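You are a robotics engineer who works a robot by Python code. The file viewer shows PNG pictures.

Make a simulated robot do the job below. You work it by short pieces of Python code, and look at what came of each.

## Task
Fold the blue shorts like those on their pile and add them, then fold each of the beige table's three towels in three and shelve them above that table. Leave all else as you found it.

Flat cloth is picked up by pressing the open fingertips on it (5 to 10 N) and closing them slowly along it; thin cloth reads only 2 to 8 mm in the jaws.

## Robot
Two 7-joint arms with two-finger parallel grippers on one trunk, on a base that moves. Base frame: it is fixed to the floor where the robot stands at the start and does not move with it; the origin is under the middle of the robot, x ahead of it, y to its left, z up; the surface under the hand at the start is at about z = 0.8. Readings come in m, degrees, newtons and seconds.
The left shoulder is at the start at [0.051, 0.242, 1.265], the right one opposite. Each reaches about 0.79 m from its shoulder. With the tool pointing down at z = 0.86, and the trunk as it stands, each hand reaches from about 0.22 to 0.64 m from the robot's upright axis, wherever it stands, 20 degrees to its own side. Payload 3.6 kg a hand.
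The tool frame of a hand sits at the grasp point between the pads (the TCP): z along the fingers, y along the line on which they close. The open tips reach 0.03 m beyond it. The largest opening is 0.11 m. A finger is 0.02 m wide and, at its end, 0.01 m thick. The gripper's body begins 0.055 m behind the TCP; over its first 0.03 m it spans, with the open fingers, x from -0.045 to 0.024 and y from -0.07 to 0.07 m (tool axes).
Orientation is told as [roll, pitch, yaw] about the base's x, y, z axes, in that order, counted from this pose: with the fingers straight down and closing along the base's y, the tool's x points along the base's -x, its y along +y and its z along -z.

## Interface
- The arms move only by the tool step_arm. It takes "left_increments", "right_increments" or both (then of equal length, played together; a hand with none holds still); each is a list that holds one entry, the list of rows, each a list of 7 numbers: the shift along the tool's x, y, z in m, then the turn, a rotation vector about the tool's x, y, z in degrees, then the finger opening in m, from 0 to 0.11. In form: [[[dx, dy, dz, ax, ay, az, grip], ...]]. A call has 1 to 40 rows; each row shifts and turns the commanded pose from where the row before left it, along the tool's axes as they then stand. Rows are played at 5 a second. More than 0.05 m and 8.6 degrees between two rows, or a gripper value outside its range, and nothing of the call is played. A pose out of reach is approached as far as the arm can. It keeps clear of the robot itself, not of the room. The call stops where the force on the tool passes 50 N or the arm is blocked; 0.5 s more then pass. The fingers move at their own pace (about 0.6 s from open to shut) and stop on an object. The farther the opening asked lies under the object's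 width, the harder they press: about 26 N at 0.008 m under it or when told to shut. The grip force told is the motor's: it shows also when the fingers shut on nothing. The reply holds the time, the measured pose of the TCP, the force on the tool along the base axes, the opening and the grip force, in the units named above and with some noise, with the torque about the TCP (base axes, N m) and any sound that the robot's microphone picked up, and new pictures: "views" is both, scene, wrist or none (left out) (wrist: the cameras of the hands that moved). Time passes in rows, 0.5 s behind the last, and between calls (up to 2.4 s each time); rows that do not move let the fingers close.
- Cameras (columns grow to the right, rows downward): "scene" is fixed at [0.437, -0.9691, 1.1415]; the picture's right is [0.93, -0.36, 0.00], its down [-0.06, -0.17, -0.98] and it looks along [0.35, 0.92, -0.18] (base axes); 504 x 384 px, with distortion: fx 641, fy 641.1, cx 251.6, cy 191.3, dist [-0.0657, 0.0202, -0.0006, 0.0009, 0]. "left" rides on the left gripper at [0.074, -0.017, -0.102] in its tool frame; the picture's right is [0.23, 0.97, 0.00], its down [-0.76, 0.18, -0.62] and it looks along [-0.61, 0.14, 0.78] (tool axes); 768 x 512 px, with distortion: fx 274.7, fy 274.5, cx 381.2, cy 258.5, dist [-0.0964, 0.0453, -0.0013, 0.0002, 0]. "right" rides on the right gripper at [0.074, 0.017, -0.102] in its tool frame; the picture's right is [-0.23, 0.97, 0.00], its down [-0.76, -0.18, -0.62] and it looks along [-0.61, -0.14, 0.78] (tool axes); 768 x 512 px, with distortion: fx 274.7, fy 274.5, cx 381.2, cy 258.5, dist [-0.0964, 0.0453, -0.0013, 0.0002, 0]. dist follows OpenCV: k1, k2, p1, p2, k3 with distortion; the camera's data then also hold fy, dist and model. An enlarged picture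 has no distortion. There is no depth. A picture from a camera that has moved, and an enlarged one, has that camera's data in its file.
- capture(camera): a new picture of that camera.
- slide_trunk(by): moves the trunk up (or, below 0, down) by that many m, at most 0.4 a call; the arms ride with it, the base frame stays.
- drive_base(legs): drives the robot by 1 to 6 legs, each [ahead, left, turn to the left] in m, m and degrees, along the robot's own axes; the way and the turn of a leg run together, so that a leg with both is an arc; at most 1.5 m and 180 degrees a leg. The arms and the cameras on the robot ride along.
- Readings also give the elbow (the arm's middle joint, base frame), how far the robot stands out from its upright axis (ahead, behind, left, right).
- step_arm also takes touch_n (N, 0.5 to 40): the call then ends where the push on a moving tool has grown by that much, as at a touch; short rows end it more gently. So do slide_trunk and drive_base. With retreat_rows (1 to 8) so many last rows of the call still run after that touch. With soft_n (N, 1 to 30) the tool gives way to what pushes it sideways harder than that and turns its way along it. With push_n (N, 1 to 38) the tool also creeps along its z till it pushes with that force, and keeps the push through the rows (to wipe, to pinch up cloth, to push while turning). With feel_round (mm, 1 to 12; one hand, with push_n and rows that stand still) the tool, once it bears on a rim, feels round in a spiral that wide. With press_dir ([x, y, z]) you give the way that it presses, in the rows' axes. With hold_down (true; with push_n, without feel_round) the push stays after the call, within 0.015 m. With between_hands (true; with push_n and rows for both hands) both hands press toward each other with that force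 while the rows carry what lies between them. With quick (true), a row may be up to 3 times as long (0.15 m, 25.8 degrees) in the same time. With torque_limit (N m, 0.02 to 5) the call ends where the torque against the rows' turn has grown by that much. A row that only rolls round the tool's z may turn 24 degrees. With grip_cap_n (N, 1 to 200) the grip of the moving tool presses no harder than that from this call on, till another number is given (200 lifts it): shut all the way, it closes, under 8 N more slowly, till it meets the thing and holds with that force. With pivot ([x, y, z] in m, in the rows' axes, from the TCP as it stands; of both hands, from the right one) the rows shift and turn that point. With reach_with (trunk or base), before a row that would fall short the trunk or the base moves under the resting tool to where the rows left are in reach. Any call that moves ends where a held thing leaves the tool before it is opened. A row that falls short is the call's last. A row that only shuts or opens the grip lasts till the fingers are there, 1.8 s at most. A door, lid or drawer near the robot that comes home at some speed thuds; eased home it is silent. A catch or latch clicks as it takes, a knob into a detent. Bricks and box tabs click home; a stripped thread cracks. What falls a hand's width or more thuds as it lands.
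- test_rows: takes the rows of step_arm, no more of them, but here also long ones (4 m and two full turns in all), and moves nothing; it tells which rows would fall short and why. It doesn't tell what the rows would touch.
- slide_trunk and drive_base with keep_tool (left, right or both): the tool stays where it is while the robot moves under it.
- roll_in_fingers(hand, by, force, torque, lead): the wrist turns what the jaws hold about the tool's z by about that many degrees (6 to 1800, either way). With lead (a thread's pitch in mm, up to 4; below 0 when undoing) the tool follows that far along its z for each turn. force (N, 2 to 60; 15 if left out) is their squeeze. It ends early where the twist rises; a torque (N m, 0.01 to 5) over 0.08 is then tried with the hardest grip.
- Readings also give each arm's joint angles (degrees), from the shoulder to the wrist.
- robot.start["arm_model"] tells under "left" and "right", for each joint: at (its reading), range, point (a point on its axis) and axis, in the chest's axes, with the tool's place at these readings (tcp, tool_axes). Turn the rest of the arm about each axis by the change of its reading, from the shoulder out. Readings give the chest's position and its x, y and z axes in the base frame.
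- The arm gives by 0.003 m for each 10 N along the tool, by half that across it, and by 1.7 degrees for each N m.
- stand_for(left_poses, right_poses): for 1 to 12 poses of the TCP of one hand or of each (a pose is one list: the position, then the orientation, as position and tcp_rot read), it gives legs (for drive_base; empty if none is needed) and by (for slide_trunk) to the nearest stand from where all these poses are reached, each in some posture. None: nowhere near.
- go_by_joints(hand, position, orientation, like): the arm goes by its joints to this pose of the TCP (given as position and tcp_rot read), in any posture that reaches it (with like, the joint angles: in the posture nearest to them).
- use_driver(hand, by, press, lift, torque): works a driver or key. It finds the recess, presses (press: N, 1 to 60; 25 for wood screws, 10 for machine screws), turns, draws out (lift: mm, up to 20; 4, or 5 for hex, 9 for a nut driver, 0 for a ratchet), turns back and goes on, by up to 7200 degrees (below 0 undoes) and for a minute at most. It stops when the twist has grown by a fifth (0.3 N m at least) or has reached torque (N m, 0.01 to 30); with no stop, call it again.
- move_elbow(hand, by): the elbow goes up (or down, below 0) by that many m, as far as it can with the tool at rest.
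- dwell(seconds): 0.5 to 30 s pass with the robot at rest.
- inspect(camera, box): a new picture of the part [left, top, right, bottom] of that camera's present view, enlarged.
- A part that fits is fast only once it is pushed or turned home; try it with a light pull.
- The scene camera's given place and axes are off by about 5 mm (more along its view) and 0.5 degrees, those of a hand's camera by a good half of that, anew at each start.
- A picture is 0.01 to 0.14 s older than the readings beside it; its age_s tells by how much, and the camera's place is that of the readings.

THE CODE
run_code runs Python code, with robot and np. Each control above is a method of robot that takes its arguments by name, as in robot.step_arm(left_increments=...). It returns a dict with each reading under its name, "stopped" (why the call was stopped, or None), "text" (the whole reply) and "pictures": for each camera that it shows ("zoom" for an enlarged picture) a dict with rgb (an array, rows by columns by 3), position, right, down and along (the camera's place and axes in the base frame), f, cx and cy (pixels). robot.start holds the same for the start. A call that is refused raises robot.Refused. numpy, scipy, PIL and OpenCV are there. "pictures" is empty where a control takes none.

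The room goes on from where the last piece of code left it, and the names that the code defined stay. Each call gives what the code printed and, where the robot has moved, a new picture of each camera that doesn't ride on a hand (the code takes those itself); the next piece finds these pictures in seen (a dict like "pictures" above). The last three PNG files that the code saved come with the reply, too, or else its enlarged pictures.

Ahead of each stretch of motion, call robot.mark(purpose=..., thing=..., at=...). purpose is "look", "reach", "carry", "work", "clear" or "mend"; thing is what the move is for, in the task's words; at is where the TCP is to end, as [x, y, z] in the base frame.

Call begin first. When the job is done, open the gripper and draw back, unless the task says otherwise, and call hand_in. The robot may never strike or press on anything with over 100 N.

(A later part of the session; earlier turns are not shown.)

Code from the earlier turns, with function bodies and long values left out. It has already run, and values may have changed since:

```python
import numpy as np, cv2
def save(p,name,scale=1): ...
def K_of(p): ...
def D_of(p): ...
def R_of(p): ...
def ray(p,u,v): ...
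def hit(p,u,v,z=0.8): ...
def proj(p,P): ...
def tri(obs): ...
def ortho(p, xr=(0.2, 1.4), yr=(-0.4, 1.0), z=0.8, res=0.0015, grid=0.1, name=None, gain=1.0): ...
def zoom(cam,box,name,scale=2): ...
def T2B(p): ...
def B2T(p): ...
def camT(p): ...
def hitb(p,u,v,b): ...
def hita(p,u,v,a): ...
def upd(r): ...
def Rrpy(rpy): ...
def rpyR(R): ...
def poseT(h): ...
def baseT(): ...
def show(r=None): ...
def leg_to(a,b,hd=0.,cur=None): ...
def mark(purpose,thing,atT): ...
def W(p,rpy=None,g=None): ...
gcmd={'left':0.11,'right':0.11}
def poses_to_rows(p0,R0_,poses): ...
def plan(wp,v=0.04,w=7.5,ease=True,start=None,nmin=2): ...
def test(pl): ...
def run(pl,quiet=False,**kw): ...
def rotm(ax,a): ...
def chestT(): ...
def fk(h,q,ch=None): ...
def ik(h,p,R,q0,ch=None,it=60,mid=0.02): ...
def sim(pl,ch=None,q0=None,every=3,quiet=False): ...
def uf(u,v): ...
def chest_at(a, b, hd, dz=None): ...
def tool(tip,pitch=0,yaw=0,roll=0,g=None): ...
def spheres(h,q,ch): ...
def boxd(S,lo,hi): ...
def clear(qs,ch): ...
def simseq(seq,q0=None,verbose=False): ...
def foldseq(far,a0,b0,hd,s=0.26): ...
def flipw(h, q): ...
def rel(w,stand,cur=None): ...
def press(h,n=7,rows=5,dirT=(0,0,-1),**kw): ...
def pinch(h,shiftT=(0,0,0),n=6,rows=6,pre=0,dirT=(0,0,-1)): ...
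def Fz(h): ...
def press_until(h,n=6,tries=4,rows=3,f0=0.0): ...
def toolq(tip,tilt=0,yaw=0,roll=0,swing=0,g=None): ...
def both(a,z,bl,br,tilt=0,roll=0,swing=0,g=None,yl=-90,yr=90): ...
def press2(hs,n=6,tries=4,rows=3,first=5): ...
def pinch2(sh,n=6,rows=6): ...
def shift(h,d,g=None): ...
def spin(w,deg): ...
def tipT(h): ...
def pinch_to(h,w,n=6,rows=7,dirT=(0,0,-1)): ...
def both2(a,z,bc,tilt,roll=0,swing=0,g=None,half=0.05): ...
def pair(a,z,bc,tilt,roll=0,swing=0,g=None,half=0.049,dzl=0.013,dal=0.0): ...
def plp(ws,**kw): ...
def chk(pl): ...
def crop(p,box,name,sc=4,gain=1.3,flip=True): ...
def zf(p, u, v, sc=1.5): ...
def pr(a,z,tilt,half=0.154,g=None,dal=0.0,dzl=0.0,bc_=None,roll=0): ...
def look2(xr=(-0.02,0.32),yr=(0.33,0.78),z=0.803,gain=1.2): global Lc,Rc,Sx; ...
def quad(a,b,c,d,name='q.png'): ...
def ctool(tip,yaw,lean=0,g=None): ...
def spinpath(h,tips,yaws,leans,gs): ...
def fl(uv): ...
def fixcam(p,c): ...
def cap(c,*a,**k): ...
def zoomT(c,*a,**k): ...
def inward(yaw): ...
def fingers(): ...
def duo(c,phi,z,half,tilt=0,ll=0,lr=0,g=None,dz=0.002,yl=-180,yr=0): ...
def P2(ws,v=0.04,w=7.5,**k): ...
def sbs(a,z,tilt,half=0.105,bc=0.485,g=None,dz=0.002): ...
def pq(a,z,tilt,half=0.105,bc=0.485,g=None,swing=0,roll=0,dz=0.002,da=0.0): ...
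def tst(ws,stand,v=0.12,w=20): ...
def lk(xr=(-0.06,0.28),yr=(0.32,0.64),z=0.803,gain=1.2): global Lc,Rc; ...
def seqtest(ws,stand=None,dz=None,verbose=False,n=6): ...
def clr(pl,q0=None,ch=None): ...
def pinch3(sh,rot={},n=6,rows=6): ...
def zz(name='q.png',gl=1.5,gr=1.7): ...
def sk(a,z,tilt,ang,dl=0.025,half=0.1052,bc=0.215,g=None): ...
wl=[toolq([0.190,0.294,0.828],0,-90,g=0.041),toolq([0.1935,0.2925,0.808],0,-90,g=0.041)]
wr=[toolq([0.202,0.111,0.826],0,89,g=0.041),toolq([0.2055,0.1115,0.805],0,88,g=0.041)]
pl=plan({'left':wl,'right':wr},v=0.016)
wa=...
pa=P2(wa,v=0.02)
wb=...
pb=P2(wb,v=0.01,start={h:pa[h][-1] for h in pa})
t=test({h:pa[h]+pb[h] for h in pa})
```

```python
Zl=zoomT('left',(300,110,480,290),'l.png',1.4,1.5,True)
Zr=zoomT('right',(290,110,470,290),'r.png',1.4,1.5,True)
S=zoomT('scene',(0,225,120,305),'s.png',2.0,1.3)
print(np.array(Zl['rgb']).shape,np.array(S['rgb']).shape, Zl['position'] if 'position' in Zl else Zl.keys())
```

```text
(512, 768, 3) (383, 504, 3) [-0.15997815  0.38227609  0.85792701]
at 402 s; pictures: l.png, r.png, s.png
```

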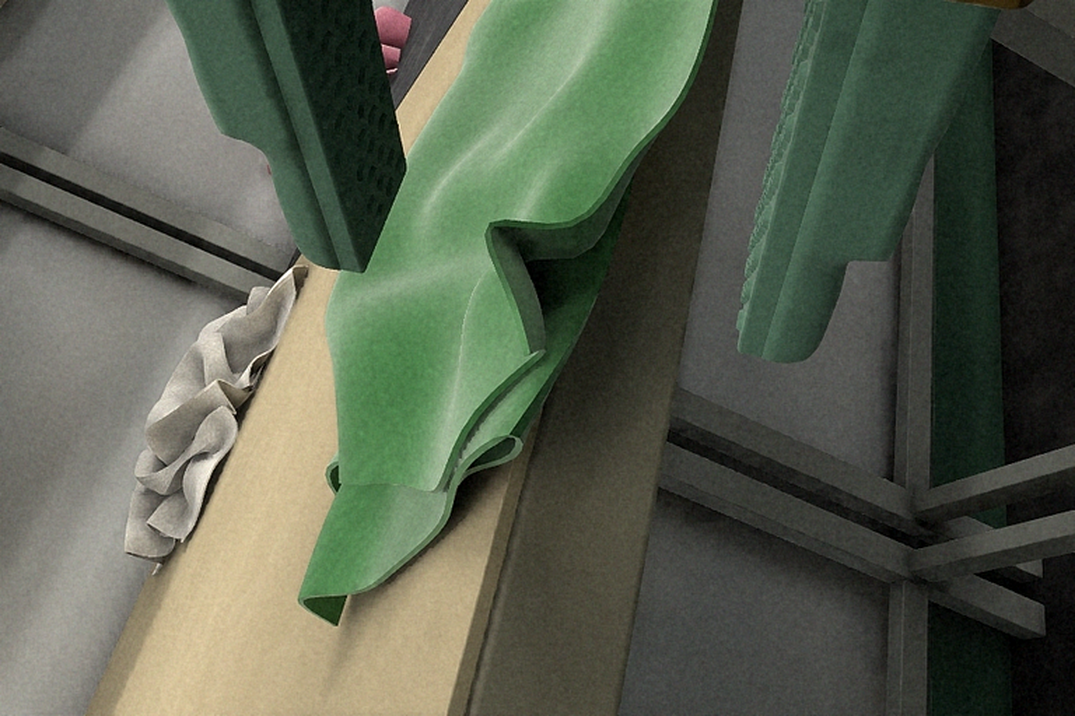

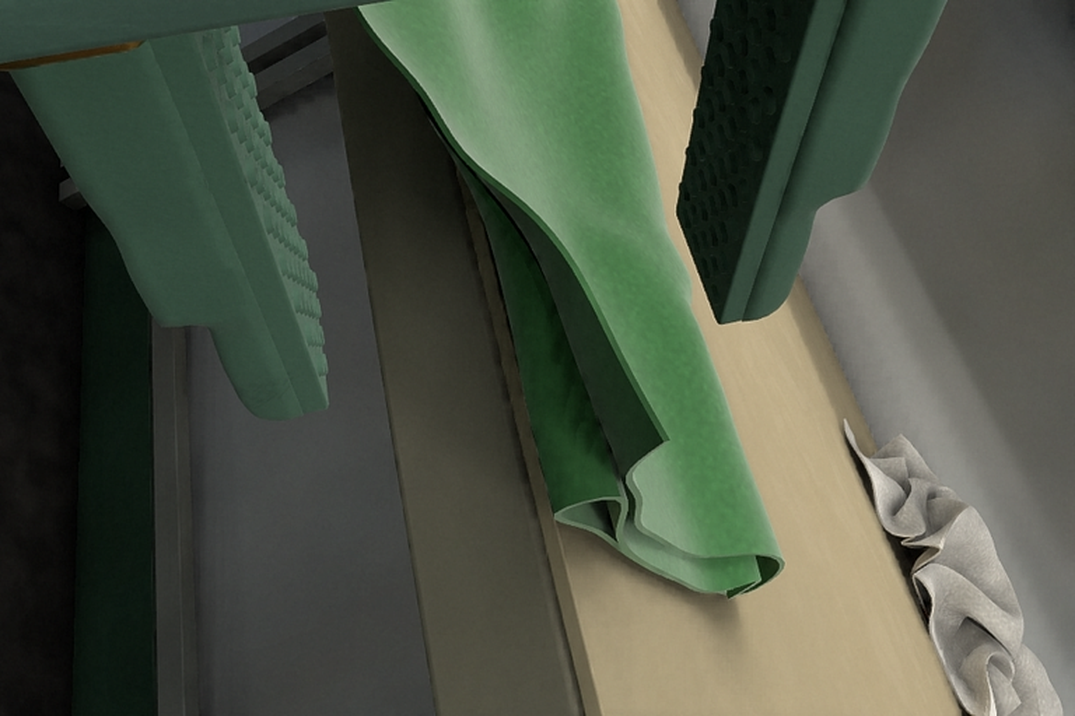

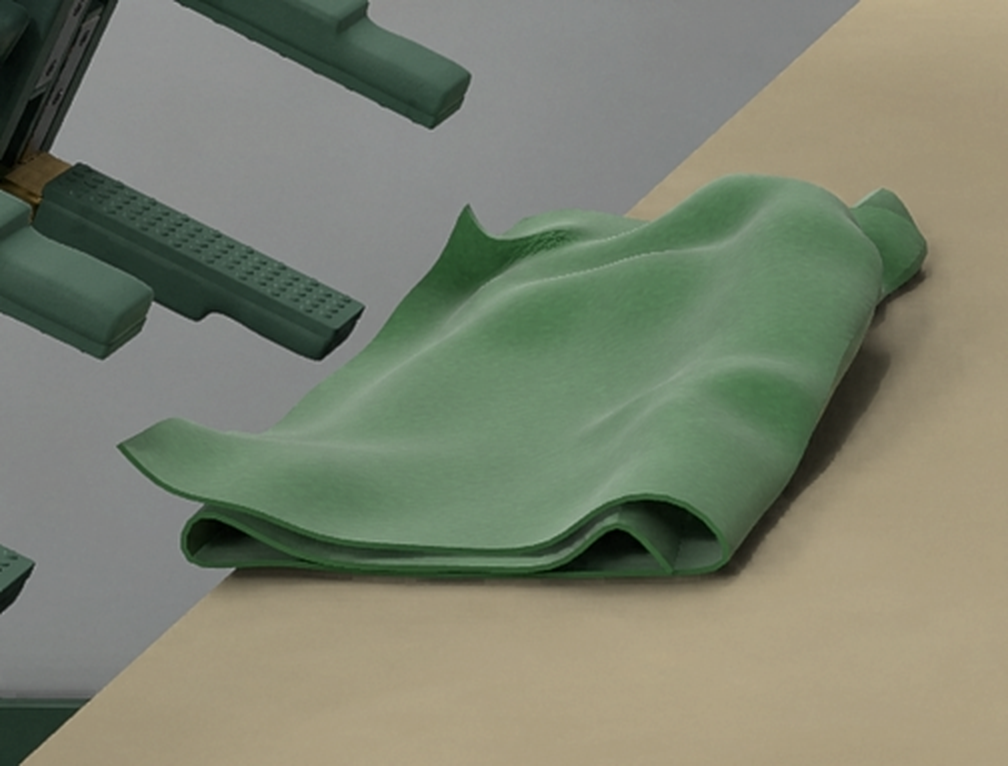

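```python
for z in (0.805,0.81,0.815):
    print(z,'L fold corner',hit(Zl,*zf(Zl,521,445,1.4),z).round(3),'L fold mid',hit(Zl,*zf(Zl,600,290,1.4),z).round(3),'R fold corner',hit(Zr,*zf(Zr,555,516,1.4),z).round(3))
print('table edge L',hit(Zl,*zf(Zl,490,540,1.4),0.80).round(3),hit(Zl,*zf(Zl,455,690,1.4),0.80).round(3),'R',hit(Zr,*zf(Zr,572,600,1.4),0.80).round(3),hit(Zr,*zf(Zr,595,700,1.4),0.80).round(3))
print('peak',tri([(Zl,*zf(Zl,490,225,1.4)),(S,469/2,205/2)]))
print('R flap corner',tri([(Zr,*zf(Zr,668,440,1.4)),(S,119/2,445/2)]))
print('R fold corner',tri([(Zr,*zf(Zr,555,516,1.4)),(S,188/2,562/2)]))
print('inner flap top',tri([(Zl,*zf(Zl,300,598,1.4)),(S,884/2,188/2)]))
```

```text
0.805 L fold corner [-0.007  0.322  0.805] L fold mid [-0.024  0.301  0.805] R fold corner [-0.027  0.09   0.805]
0.81 L fold corner [-0.022  0.327  0.81 ] L fold mid [-0.037  0.309  0.81 ] R fold corner [-0.039  0.086  0.81 ]
0.815 L fold corner [-0.036  0.333  0.815] L fold mid [-0.05   0.316  0.815] R fold corner [-0.052  0.082  0.815]
table edge L [0.01  0.332 0.8  ] [0.008 0.354 0.8  ] R [-0.015  0.082  0.8  ] [-0.016  0.069  0.8  ]
peak (array([-0.021746  ,  0.2957153 ,  0.82237577]), [np.float64(0.0020407286406369167), np.float64(0.002040728640637102)])
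R flap corner (array([-0.02510333,  0.09508344,  0.82522718]), [np.float64(0.0017317163166702908), np.float64(0.001731716316670395)])
R fold corner (array([-0.01343848,  0.09518772,  0.80155594]), [np.float64(0.001757940384862176), np.float64(0.0017579403848622707)])
inner flap top (array([0.06313545, 0.33857756, 0.81497974]), [np.float64(0.0013757666016064854), np.float64(0.0013757666016066944)])
at 402 s; pictures: none, as the robot has not moved
```

```python
bc=0.209; hf=0.094
ws=[pq(-0.018,0.814,64,hf,bc,g=0.054,da=0.004),pq(-0.0005,0.810,64,hf,bc,g=0.05,da=0.005),pq(-0.0015,0.8065,64,hf,bc,g=0.035,da=0.005)]
pl=P2(ws,v=0.008); t=test(pl)
def close2(hs,d=(0,0,0),rows=4):
    kw={}
    for h in hs:
        p,R=poseT(h); s=R.T@np.array(d,float)/rows
        kw[h+'_increments']=[[[float(s[0]),float(s[1]),float(s[2]),0,0,0,float(gcmd[h]*(1-(i+1)/rows))] for i in range(rows)]]
    r=upd(robot.step_arm(**kw))
    for h in hs: gcmd[h]=0.0
    return r
if 'every row' in t:
    mark('reach','folded green towel: its overhanging edge',[-0.029,bc,0.818])
    r=run(pl)
    f1=fingers()
    r=close2(['left','right'],(-0.0006,0,-0.0012),rows=3); show(r)
    f2=fingers(); quad(f1[0],f1[1],f2[0],f2[1])
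S=zoomT('scene',(0,225,120,305),'s.png',1.5,1.3)
```

```text
8 rows: every row is in reach
left [-0.0264  0.303   0.8207] [ 64.1  -0.3 -90.1] gap 0.0355 F [ 0.3  0.5 -1.5] gf 0.1 elb [-0.14  0.57  1.01] q [  52   27 -114  113   11 -118   62]
right [-0.0309  0.1148  0.8182] [-64.1   0.1  89.9] gap 0.0347 F [-0.2  0.5  0.5] gf 0.1 elb [-0.21 -0.16  0.97] q [  36   30  -97  113   -4 -106   43]
base [-0.4    0.209 -0.1  ] out [0.41, 0.31, 0.43, 0.44] chest [-0.359  0.21   1.226] pitch 6.6 trunk [-0.339, 0.424] t 403.9
  > left joints allow a turn about the tool's z of: [270.0, -200.0]
  > right joints allow a turn about the tool's z of: [200.0, -270.0]
left [-0.0269  0.3031  0.8196] [ 64.2  -0.3 -90.1] gap 0.0041 F [1.8 0.7 0.6] gf 8.3 elb [-0.14  0.57  1.01] q [  52   27 -114  113   11 -118   62]
right [-0.0315  0.1145  0.8174] [-64.    0.1  89.9] gap 0.004 F [0.5 0.5 0.9] gf 3.5 elb [-0.21 -0.17  0.97] q [  36   30  -97  113   -4 -106   43]
base [-0.4    0.209 -0.1  ] out [0.4, 0.31, 0.43, 0.44] chest [-0.359  0.21   1.226] pitch 6.6 trunk [-0.339, 0.424] t 409.9
  > left joints allow a turn about the tool's z of: [270.0, -200.0]
  > right joints allow a turn about the tool's z of: [200.0, -270.0]
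at 410 s; pictures: scene, q.png, s.png
```

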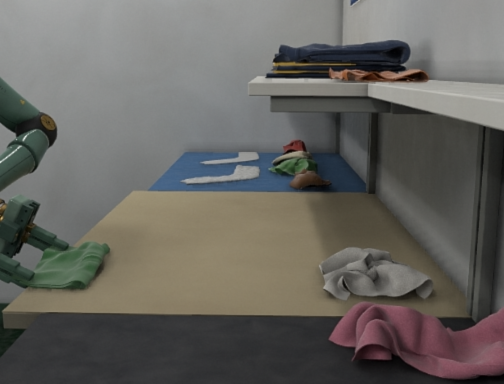

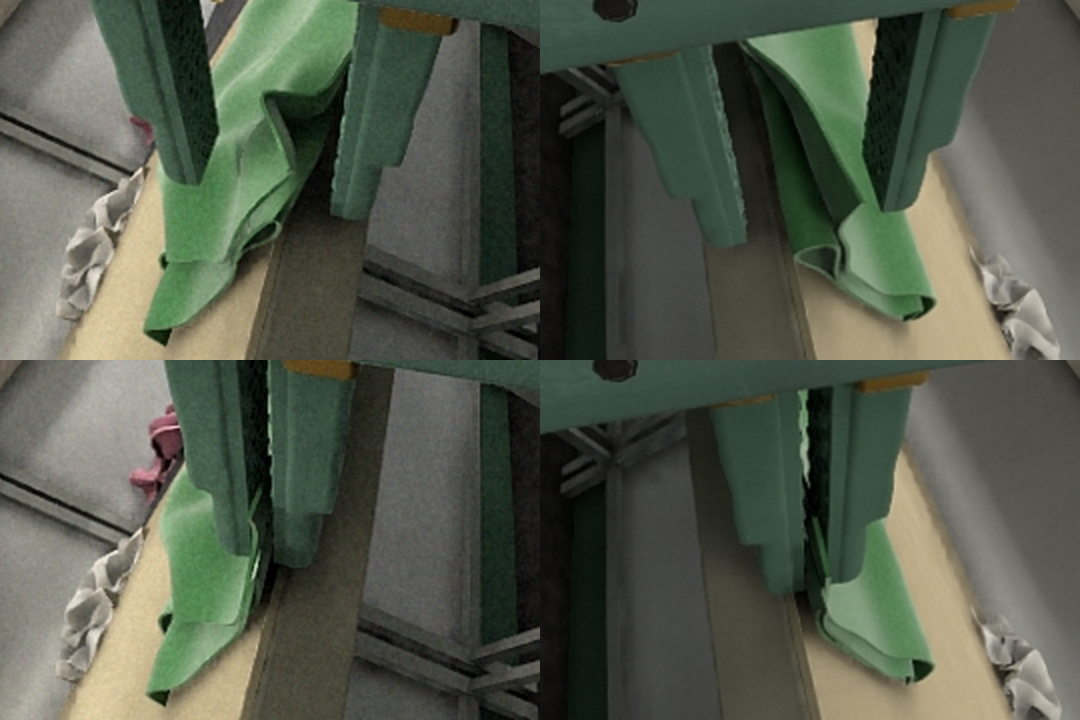

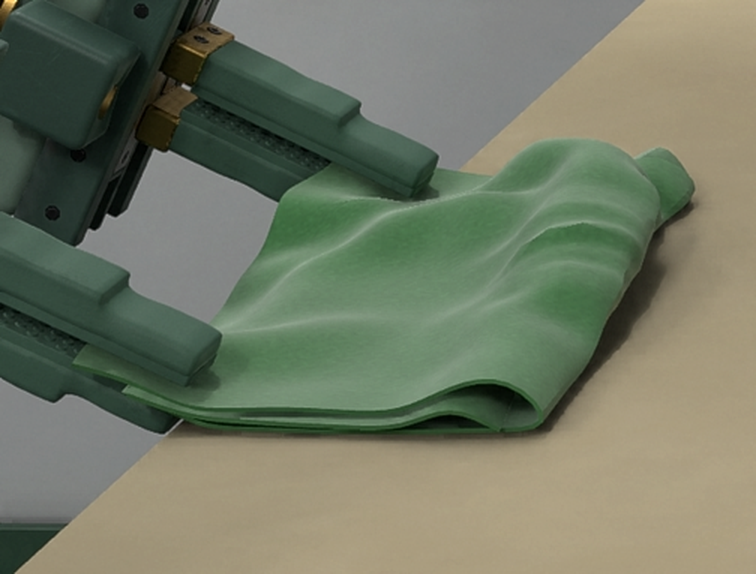

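```python
ws=[pq(-0.003,0.826,64,0.094,bc,da=0.005,dz=0.003),pq(0.025,0.875,64,0.095,bc,da=0.004,dz=0.003),pq(0.08,0.94,64,0.0965,bc,da=0.003),pq(0.13,1.03,65,0.0975,bc-0.003,da=0.002)]
pl=P2(ws,v=0.025); t=test(pl)
if 'every row' in t:
    mark('carry','folded green towel: to the shelf',[0.355,0.18,1.16])
    r=run(pl)
S=zoomT('scene',(20,60,220,220),'s.png',1.3,1.3)
Lc=cap('left','l.png',gain=1.3,flip=True);Rc=cap('right','r.png',gain=1.3,flip=True)
```

```text
13 rows: every row is in reach
left [0.1039 0.3036 1.0435] [ 65.1   0.  -89.9] gap 0.0038 F [ 0.1  0.6 -1.8] gf 7.6 elb [-0.07  0.59  1.13] q [  78   32  -92  126   44 -115   40]
right [0.1014 0.1087 1.0424] [-64.9   0.   89.9] gap 0.004 F [-0.2  0.6  0.7] gf 3.3 elb [-0.11 -0.17  1.06] q [  58   31  -71  127   35 -115   22]
base [-0.4    0.209 -0.1  ] out [0.54, 0.31, 0.44, 0.45] chest [-0.359  0.21   1.226] pitch 6.6 trunk [-0.339, 0.424] t 413.1
  > left joints allow a turn about the tool's z of: [260.0, -210.0]
  > right joints allow a turn about the tool's z of: [170.0, -260.0]
at 413 s; pictures: scene, s.png, l.png, r.png
```

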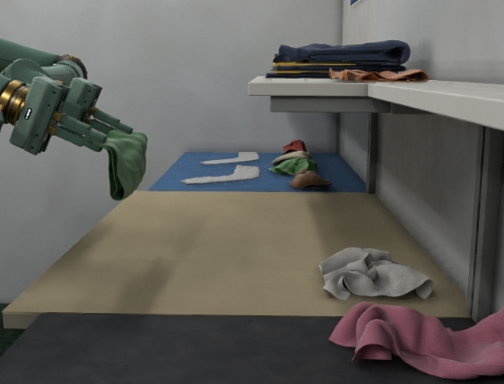

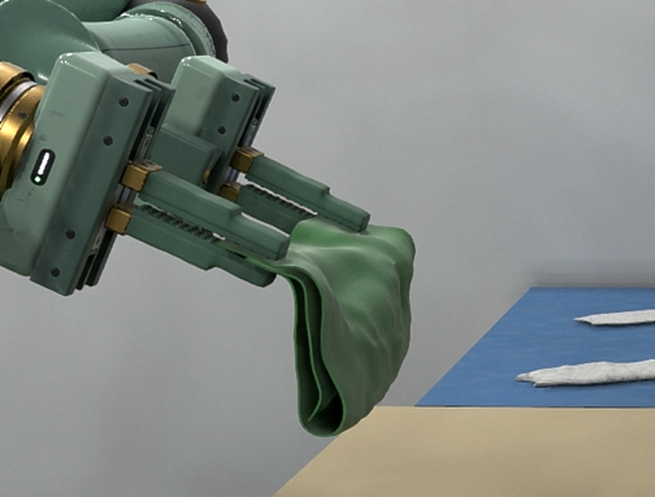

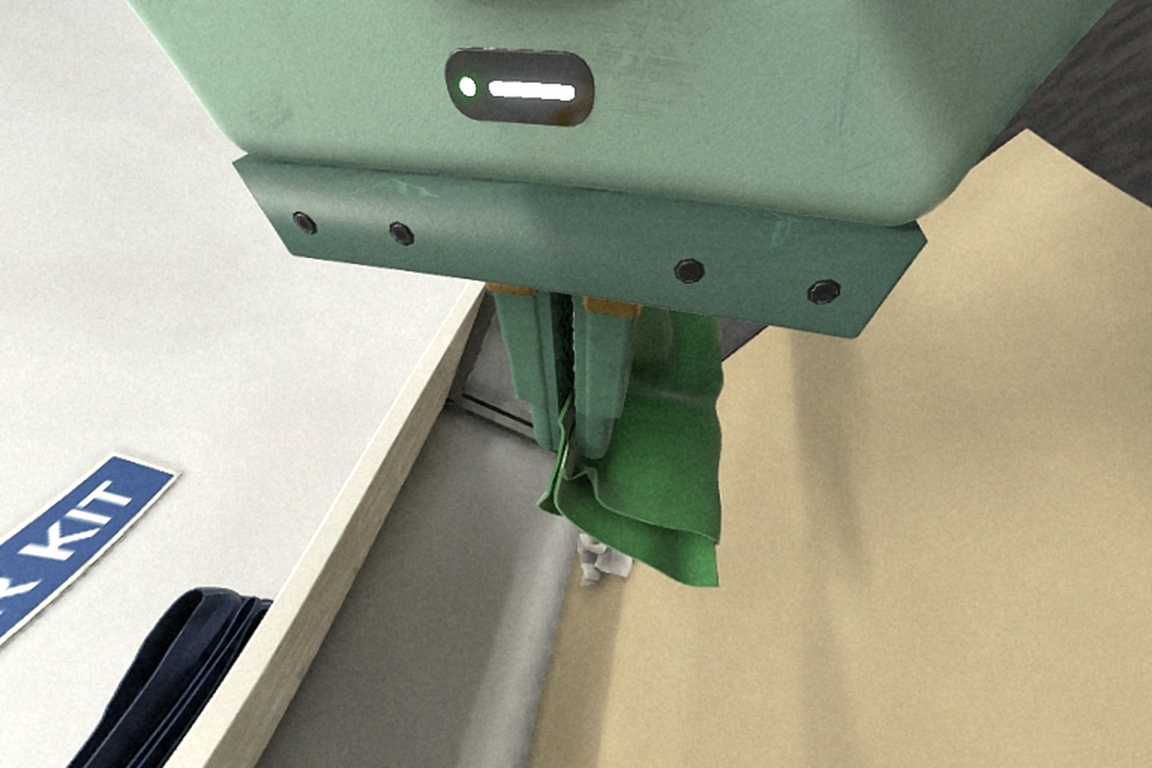

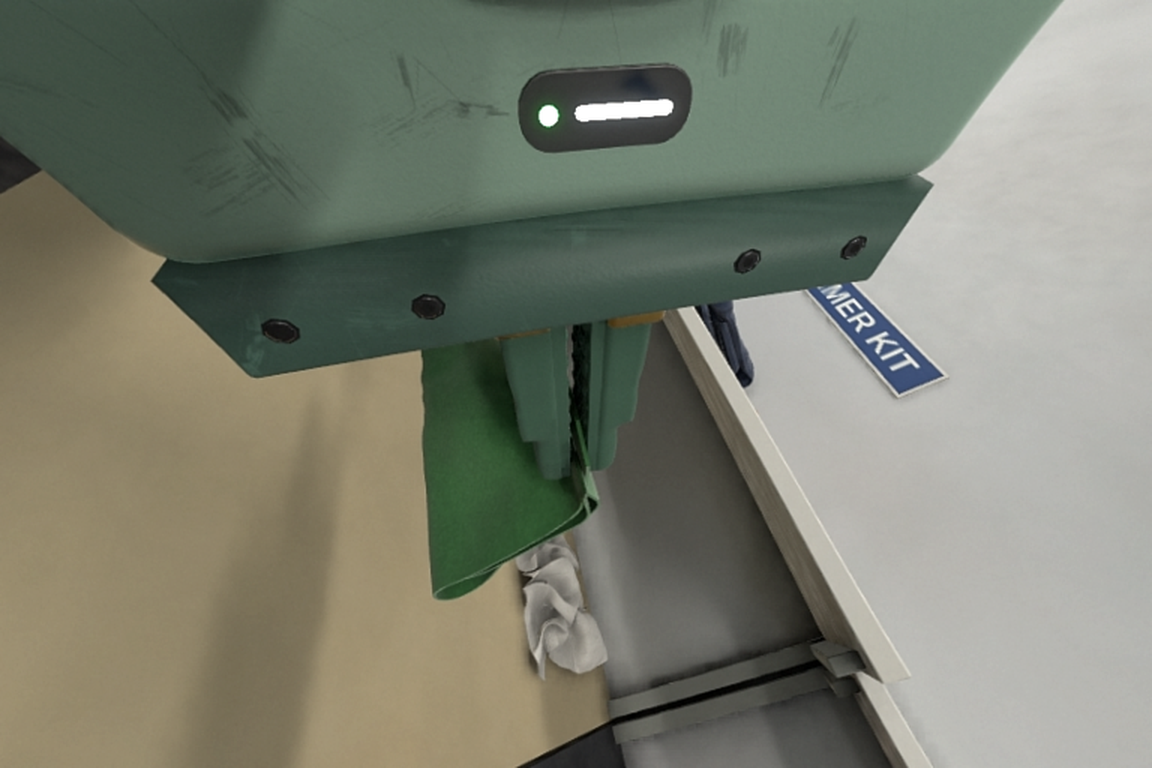

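```python
bs=0.172; hf=0.0975
lay=[pq(0.40,1.245,70,hf,bs,da=0.003),pq(0.456,1.234,75,hf,bs,da=0.003),pq(0.455,1.214,74,hf,bs,da=0.003),pq(0.435,1.192,68,hf,bs,da=0.003),pq(0.408,1.166,62,hf,bs,da=0.003,dz=0.003),pq(0.381,1.146,58,hf,bs,da=0.003,dz=0.004)]
for stand in ((-0.21,0.215,-10),(-0.205,0.215,-14)):
    print(stand,tst(lay,stand)[:300])
    for ln in (20,25,30):
        G=[{'left':ctool([0.25,0.27,1.0],-50,25,0.04)},{'left':ctool([0.36,0.29,0.85],-12,38,0.04)},{'left':ctool([0.49,0.235,0.83],-10,ln+5,0.04)},{'left':ctool([0.503,0.229,0.802],-10,ln,0.04)}]
        ch=chest_at(*stand)
        pl=plan({'left':[x['left'] for x in G]},v=0.04,start={'left':lay[0]['left'][:2]+(0.04,)})
        w,q=simseq([(ch,{'left':x}) for x in pl['left'][8:]])
        print('  ',ln,tst(G,stand)[:120],w)
```

```text
(-0.21, 0.215, -10) every row is in reach
   20 left hand would fall short: row 4 (row 4: the arm is stretched; short by 0.008 m and 1.0 degrees; the last pose is in re {'err': 0.01, 'ang': 0.671, 'arms': 0.149, 'shelf': 0.017, 'table': 0.074, 'elbow': 4.522, 'lim': 2.522}
   25 every row is in reach {'err': 0.0, 'ang': 0.002, 'arms': 0.149, 'shelf': 0.033, 'table': 0.069, 'elbow': 23.86, 'lim': 12.417}
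   30 every row is in reach {'err': 0.0, 'ang': 0.0, 'arms': 0.149, 'shelf': 0.046, 'table': 0.06, 'elbow': 37.396, 'lim': 12.392}
(-0.205, 0.215, -14) every row is in reach
   20 every row is in reach {'err': 0.0, 'ang': 0.0, 'arms': 0.171, 'shelf': 0.023, 'table': 0.073, 'elbow': 32.755, 'lim': 7.675}
   25 every row is in reach {'err': 0.0, 'ang': 0.0, 'arms': 0.171, 'shelf': 0.034, 'table': 0.069, 'elbow': 43.669, 'lim': 7.65}
   30 every row is in reach {'err': 0.0, 'ang': 0.0, 'arms': 0.171, 'shelf': 0.047, 'table': 0.06, 'elbow': 50.929, 'lim': 7.628}
at 413 s; pictures: scene
```

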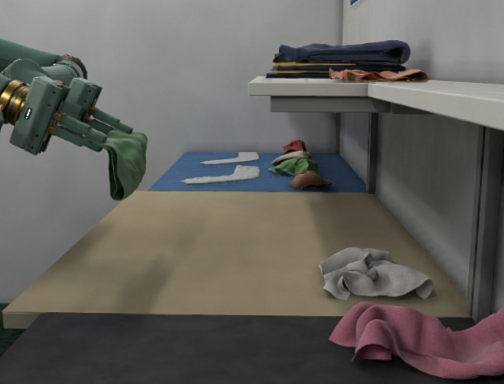

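```python
stand=(-0.205,0.215,-12)
tgt=pq(0.33,1.252,68,hf,bs+0.005,da=0.003)
w1={h:rel(tgt[h],stand) for h in tgt}
pl=P2([w1],v=0.04); t=test(pl); chk(pl)
print([round(float(np.linalg.norm((l[0]+0.03*l[1][:,2])-(r_[0]+0.03*r_[1][:,2]))),4) for l,r_ in zip(pl['left'],pl['right'])])
if 'every row' in t:
    mark('carry','folded green towel: to the shelf, in front of the orange one',[0.356,bs,1.162])
    r=run(pl,quiet=True)
    r=upd(robot.drive_base(legs=[leg_to(*stand)])); show(r)
lk(xr=(0.30,0.66),yr=(0.0,0.36),z=1.13,gain=1.0)
Kl,Kr=Lc,Rc
```

```text
8 rows: every row is in reach
{'err': 0.0, 'ang': 0.001, 'arms': 0.102, 'shelf': 0.242, 'table': 0.221, 'elbow': 118.525, 'lim': 10.228}
[0.1948, 0.1944, 0.1941, 0.194, 0.1941, 0.1944, 0.1948, 0.195]
left [0.3017 0.275  1.2646] [ 67.8   0.2 -89.8] gap 0.0038 F [ 0.9  0.7 -1.6] gf 7.5 elb [0.19 0.55 1.28] q [ 109   38  -77  132   98 -143   55]
right [0.2983 0.0816 1.2621] [-68.4  -0.1  90.1] gap 0.004 F [0.2 0.7 0.3] gf 3.9 elb [ 0.09 -0.15  1.16] q [  82   15  -53  119   66 -126   10]
base [ -0.207   0.216 -11.8  ] out [0.56, 0.29, 0.48, 0.37] chest [-0.167  0.208  1.225] pitch 6.6 trunk [-0.338, 0.425] t 418.6
at 420 s; pictures: scene, o.png, h.png
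```

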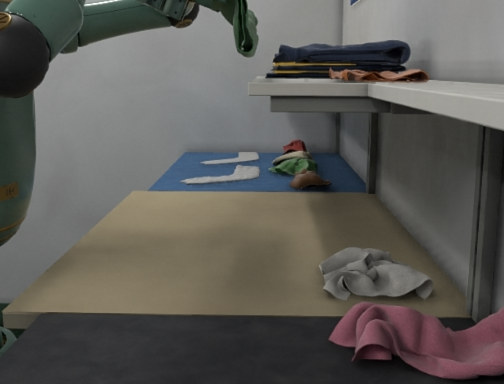

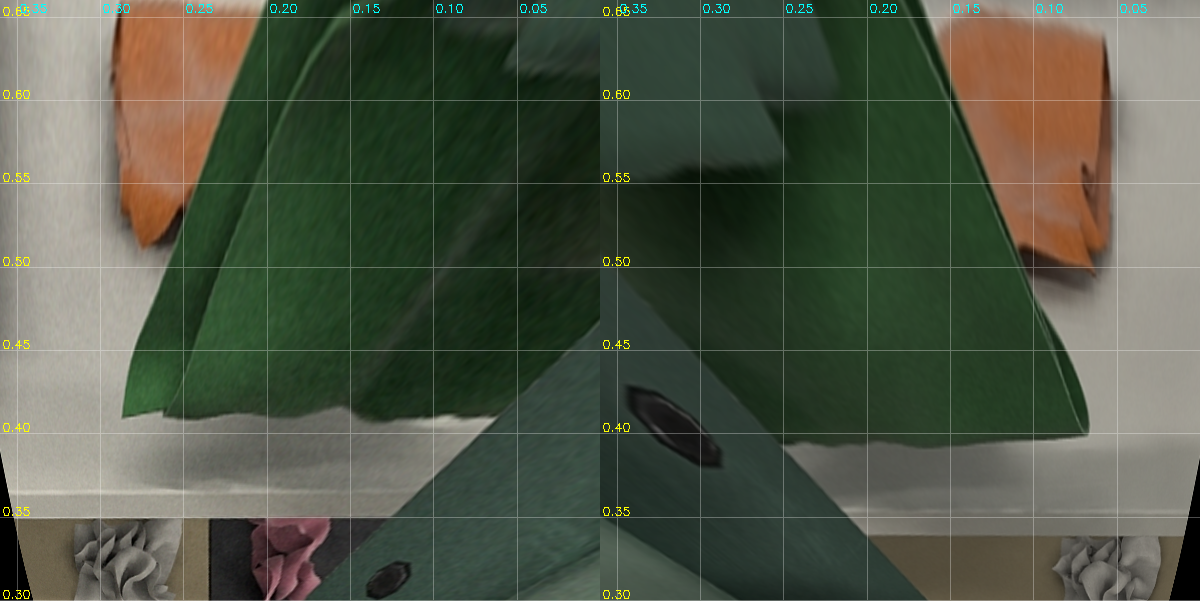

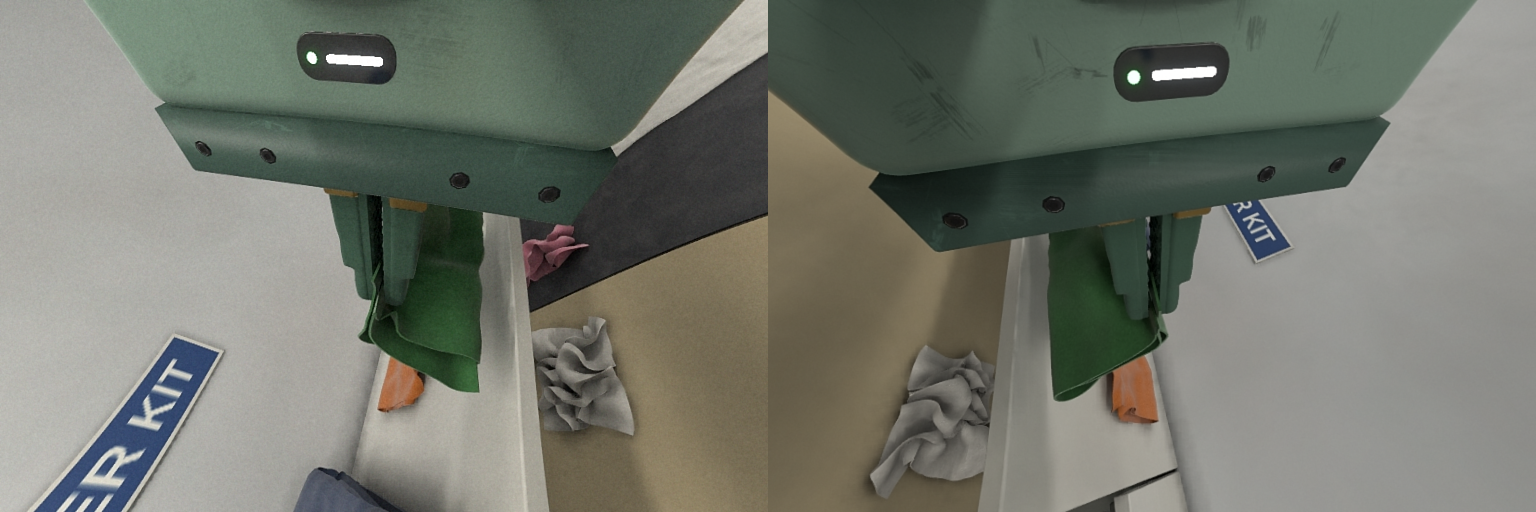

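```python
da=0.007
lay=[pq(0.41,1.245,72,hf,bs,da=da),pq(0.455,1.232,75,hf,bs,da=da),pq(0.455,1.214,74,hf,bs,da=da),pq(0.437,1.193,69,hf,bs,da=da),pq(0.411,1.167,63,hf,bs,da=da,dz=0.003),pq(0.386,1.147,59,hf,bs,da=da,dz=0.004)]
pa=P2(lay[:2],v=0.035); pb=P2(lay[2:],v=0.016,start={h:pa[h][-1] for h in pa})
pl={h:pa[h]+pb[h] for h in pa}; t=test(pl); w_=chk(pl)
if 'every row' in t:
    r=run(pl)
S=zoomT('scene',(240,10,440,120),'s.png',1.5,1.1)
lk(xr=(0.33,0.66),yr=(0.0,0.36),z=1.134,gain=1.05)
```

```text
15 rows: every row is in reach
{'err': 0.0, 'ang': 0.0, 'arms': 0.101, 'shelf': 0.026, 'table': 0.283, 'elbow': 93.345, 'lim': 14.691}
left [0.3647 0.269  1.1637] [ 59.1   0.1 -90. ] gap 0.0038 F [ 1.   0.7 -1.2] gf 7.2 elb [0.19 0.55 1.2 ] q [  91   38  -76  121   75 -124   36]
right [0.358  0.074  1.1597] [-59.1   0.1  90.1] gap 0.004 F [0.3 0.4 0.4] gf 4.7 elb [ 0.07 -0.15  1.12] q [  75   16  -58  106   56 -108   -2]
base [ -0.207   0.216 -11.8  ] out [0.62, 0.29, 0.48, 0.37] chest [-0.166  0.208  1.225] pitch 6.6 trunk [-0.338, 0.425] t 422.9
  > left joints allow a turn about the tool's z of: [210.0, -210.0]
  > right joints allow a turn about the tool's z of: [160.0, -220.0]
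at 423 s; pictures: scene, s.png, o.png, h.png
```

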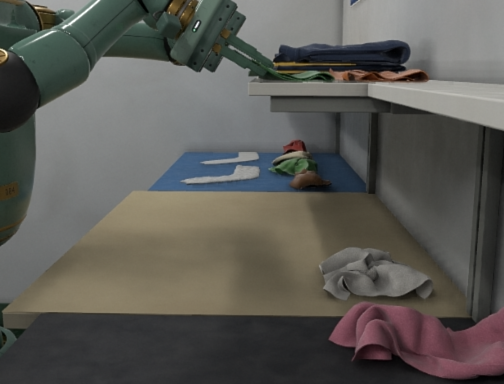

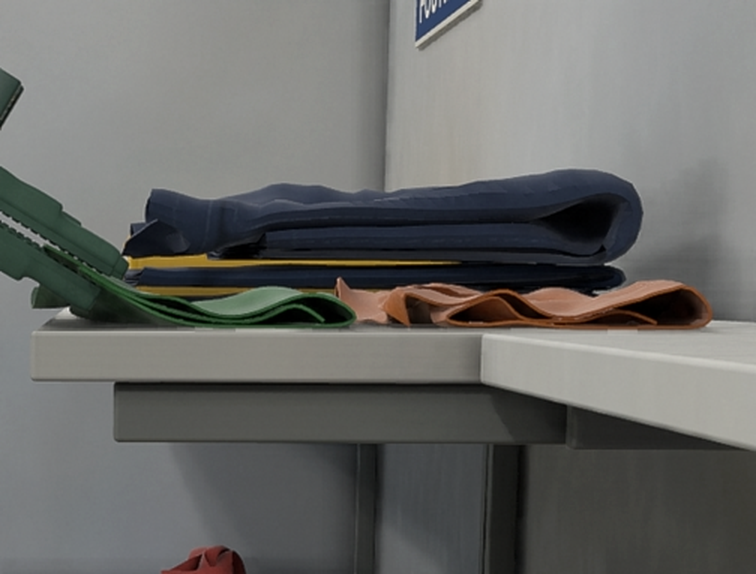

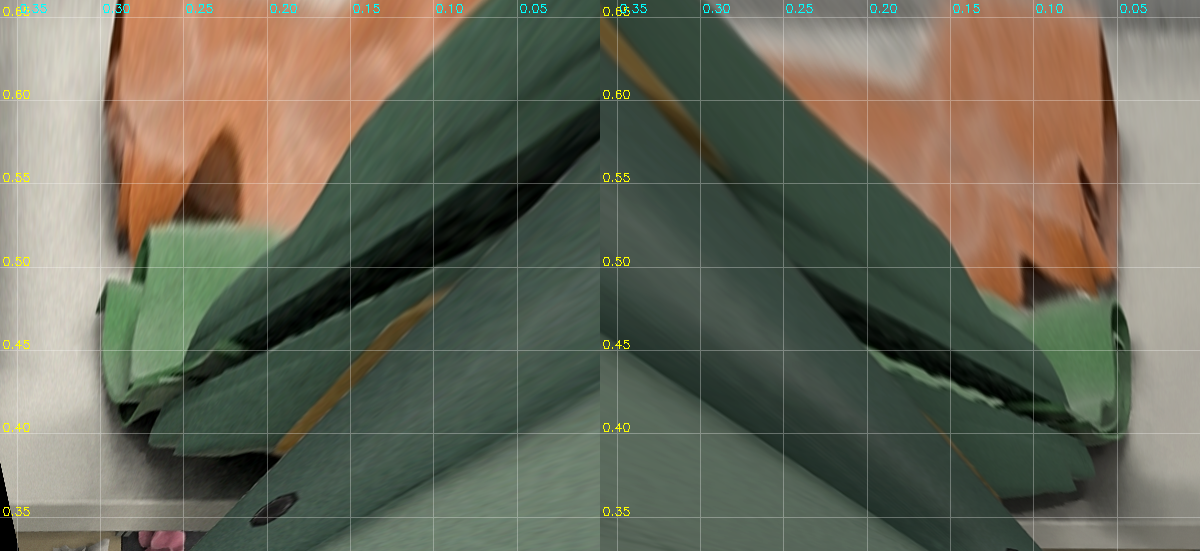

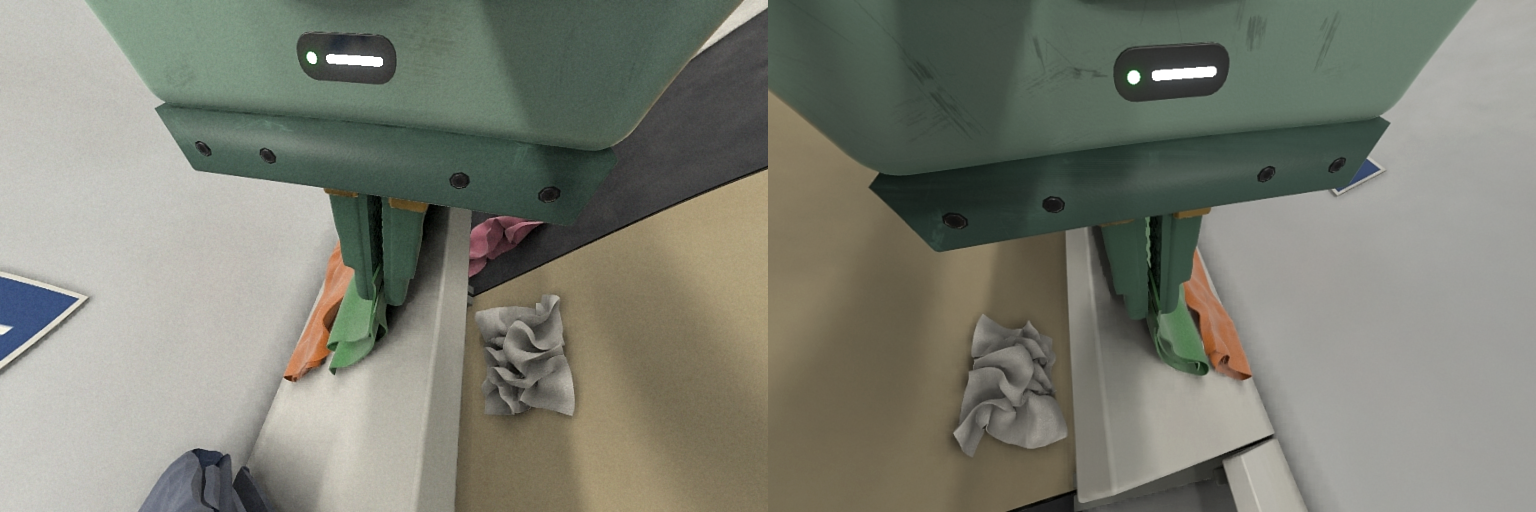

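```python
ws=[pq(0.384,1.154,58,hf,bs,g=0.016,da=da,dz=0.004),pq(0.364,1.153,58,hf,bs,g=0.022,da=da,dz=0.004),pq(0.338,1.156,57,hf,bs,g=0.028,da=da,dz=0.004)]
pa=P2(ws,v=0.009)
wb=[pq(0.30,1.16,52,hf+0.004,bs,g=0.036,da=da)]
pb=P2(wb,v=0.03,start={h:pa[h][-1] for h in pa},ease=False)
pl={h:pa[h]+pb[h] for h in pa}; t=test(pl); chk(pl)
if 'every row' in t:
    mark('clear','folded green towel on the shelf',[0.277,bs,1.178])
    r=run(pl)
S=zoomT('scene',(240,10,440,120),'s.png',1.5,1.1)
lk(xr=(0.33,0.66),yr=(0.0,0.36),z=1.136,gain=1.05)
G=[{'left':toolq([0.265,0.285,1.03],32,-62,g=0.04),'right':toolq([0.25,0.03,1.05],36,118,g=0.04)},
   {'left':ctool([0.33,0.285,0.89],-25,32,0.04),'right':ctool([0.22,-0.01,0.93],155,-25,0.04)},
   {'left':ctool([0.42,0.265,0.845],-12,33,0.04),'right':ctool([0.215,-0.015,0.915],160,-25,0.04)},
   {'left':ctool([0.485,0.236,0.835],-10,30,0.04),'right':ctool([0.215,-0.015,0.915],160,-25,0.04)}]
plG=P2(G,v=0.04); t=test(plG); q_=clr(plG)
```

```text
11 rows: every row is in reach
{'err': 0.0, 'ang': 0.0, 'arms': 0.103, 'shelf': 0.029, 'table': 0.277, 'elbow': 105.944, 'lim': 10.491}
left [0.2795 0.2739 1.1808] [ 52.   -0.3 -90.1] gap 0.0356 F [ 0.4  0.5 -1.4] gf 0.2 elb [0.19 0.55 1.26] q [ 104   38  -80  134  104 -138   60]
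right [0.2731 0.0706 1.1777] [-52.1   0.1  89.9] gap 0.036 F [0.4 0.5 0.2] gf 0.1 elb [ 0.07 -0.17  1.14] q [  78   19  -56  122   83 -135   21]
base [ -0.207   0.216 -11.8  ] out [0.54, 0.29, 0.48, 0.39] chest [-0.166  0.208  1.225] pitch 6.6 trunk [-0.338, 0.425] t 426.1
  > left joints allow a turn about the tool's z of: [240.0, -110.0]
  > right joints allow a turn about the tool's z of: [190.0, -190.0]
17 rows: every row is in reach
0  l [0.297 0.275 1.149] r [0.292 0.066 1.148] {'arms': 0.117, 'shelf': 0.089, 'table': 0.296}
1  l [0.286 0.278 1.125] r [0.282 0.059 1.128] {'arms': 0.127, 'shelf': 0.088, 'table': 0.297}
2  l [0.277 0.281 1.096] r [0.271 0.05  1.105] {'arms': 0.138, 'shelf': 0.09, 'table': 0.295}
3  l [0.27  0.283 1.069] r [0.262 0.041 1.082] {'arms': 0.149, 'shelf': 0.094, 'table': 0.294}
4  l [0.266 0.284 1.042] r [0.253 0.033 1.06 ] {'arms': 0.16, 'shelf': 0.087, 'table': 0.278}
5  l [0.265 0.285 1.017] r [0.247 0.026 1.038] {'arms': 0.166, 'shelf': 0.081, 'table': 0.259}
6  l [0.27  0.286 0.992] r [0.241 0.019 1.015] {'arms': 0.168, 'shelf': 0.077, 'table': 0.237}
7  l [0.278 0.286 0.967] r [0.235 0.011 0.991] {'arms': 0.166, 'shelf': 0.076, 'table': 0.216}
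8  l [0.29  0.286 0.943] r [0.23  0.004 0.969] {'arms': 0.166, 'shelf': 0.079, 'table': 0.196}
9  l [0.305 0.286 0.921] r [ 0.226 -0.002  0.95 ] {'arms': 0.168, 'shelf': 0.088, 'table': 0.177}
10  l [0.321 0.286 0.9  ] r [ 0.222 -0.008  0.935] {'arms': 0.172, 'shelf': 0.093, 'table': 0.154}
11  l [0.341 0.284 0.88 ] r [ 0.219 -0.011  0.926] {'arms': 0.179, 'shelf': 0.08, 'table': 0.133}
12  l [0.375 0.277 0.861] r [ 0.216 -0.014  0.919] {'arms': 0.19, 'shelf': 0.062, 'table': 0.113}
13  l [0.413 0.267 0.847] r [ 0.215 -0.015  0.915] {'arms': 0.2, 'shelf': 0.047, 'table': 0.097}
14  l [0.447 0.254 0.839] r [ 0.215 -0.015  0.915] {'arms': 0.202, 'shelf': 0.036, 'table': 0.093}
15  l [0.473 0.242 0.836] r [ 0.215 -0.015  0.915] {'arms': 0.207, 'shelf': 0.025, 'table': 0.093}
16  l [0.485 0.236 0.835] r [ 0.215 -0.015  0.915] {'arms': 0.21, 'shelf': 0.021, 'table': 0.093}
at 426 s; pictures: scene, s.png, o.png, h.png
```

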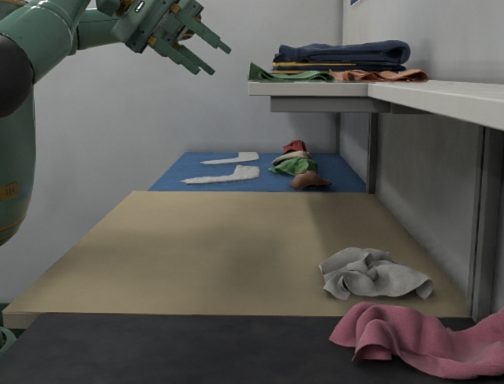

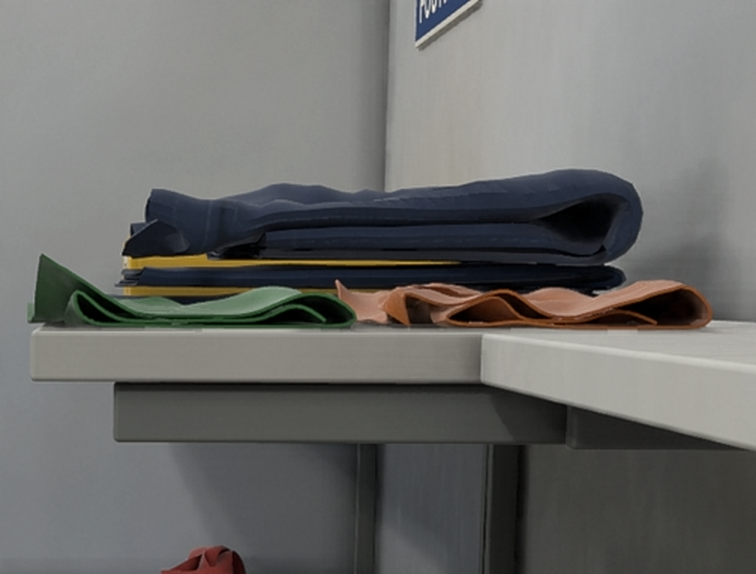

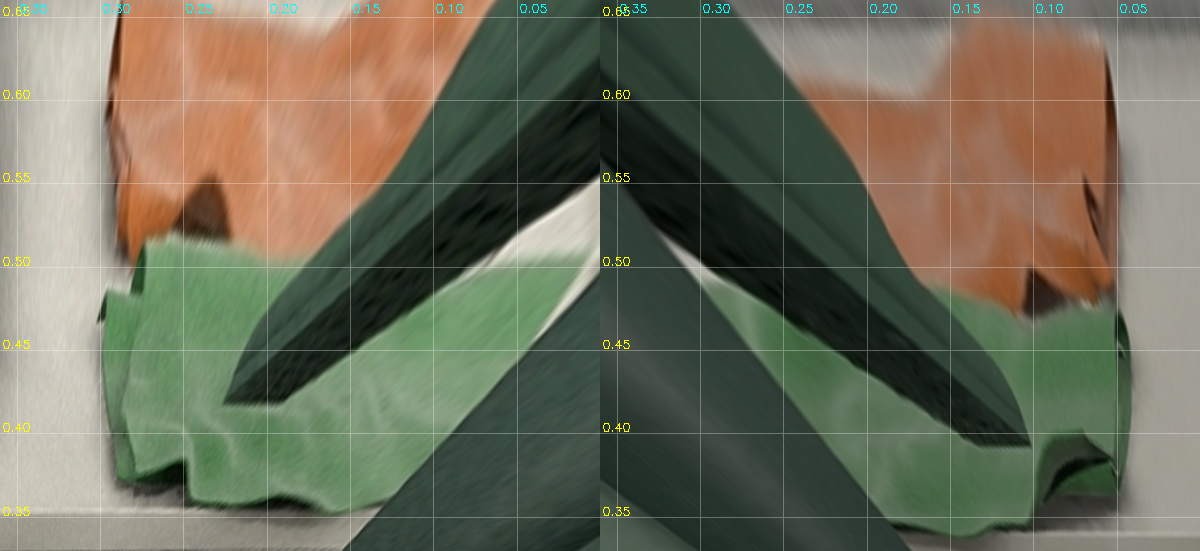

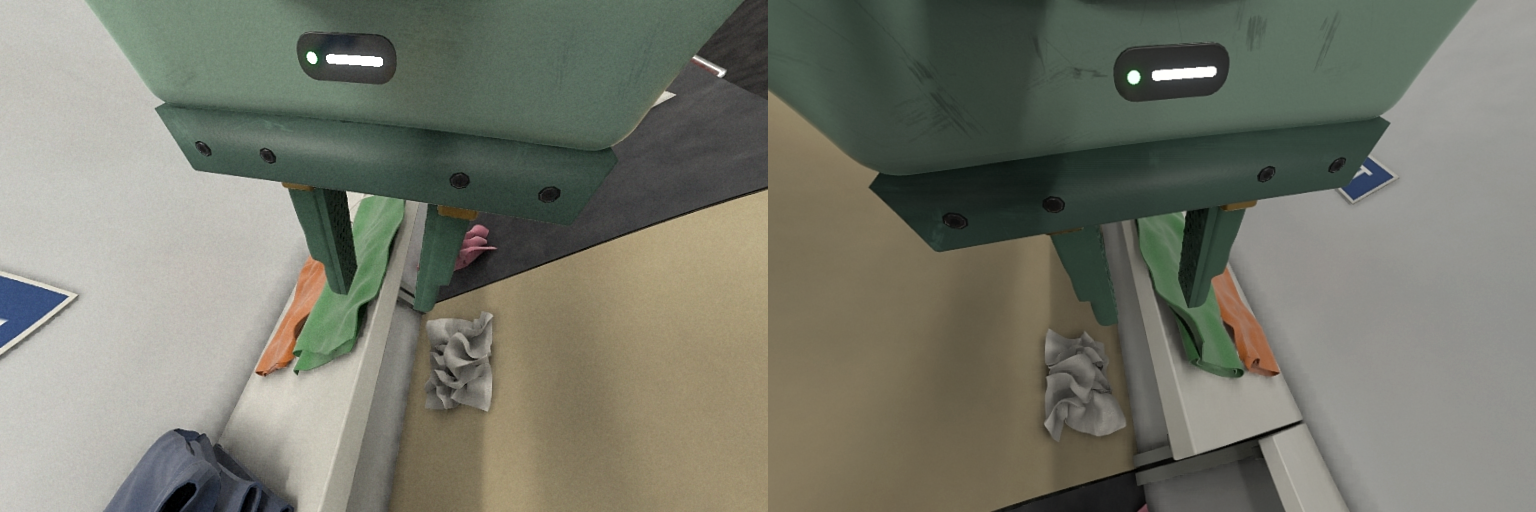

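```python
G[-1]={'left':ctool([0.482,0.238,0.828],-10,32,0.04),'right':ctool([0.215,-0.015,0.915],160,-25,0.04)}
G[-2]={'left':ctool([0.42,0.265,0.842],-12,35,0.04),'right':ctool([0.215,-0.015,0.915],160,-25,0.04)}
plG=P2(G,v=0.04); t=test(plG); w_=chk(plG)
if 'every row' in t and w_['shelf']>0.025:
    mark('reach','gray towel: near corner of its short edge',[0.49,0.23,0.832])
    r=run(plG)
lk(xr=(0.44,0.69),yr=(0.03,0.31),z=0.803,gain=1.3)
Z=zoomT('left',(280,120,500,300),'l.png',1.3,1.3,True)
```

```text
17 rows: every row is in reach
{'err': 0.0, 'ang': 0.001, 'arms': 0.117, 'shelf': 0.033, 'table': 0.081, 'elbow': 63.805, 'lim': 8.28}
left [0.4652 0.2415 0.8527] [  0.1 -31.8 -10. ] gap 0.0387 F [-0.1  0.5 -0.9] gf 0.1 elb [0.18 0.47 1.08] q [ 66  21 -76  65  57 -69  72]
right [ 0.2015 -0.0101  0.9427] [1.000e-01 2.480e+01 1.599e+02] gap 0.0391 F [0.  0.4 0.4] gf 0.1 elb [-0.02 -0.23  1.05] q [  56   34  -66  122   81 -127  -56]
base [ -0.207   0.216 -11.8  ] out [0.68, 0.29, 0.4, 0.46] chest [-0.166  0.207  1.224] pitch 6.7 trunk [-0.338, 0.425] t 429.9
  > left joints allow a turn about the tool's z of: [260.0, -150.0]
  > right joints allow a turn about the tool's z of: [270.0, -120.0]
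at 430 s; pictures: scene, o.png, h.png, l.png
```

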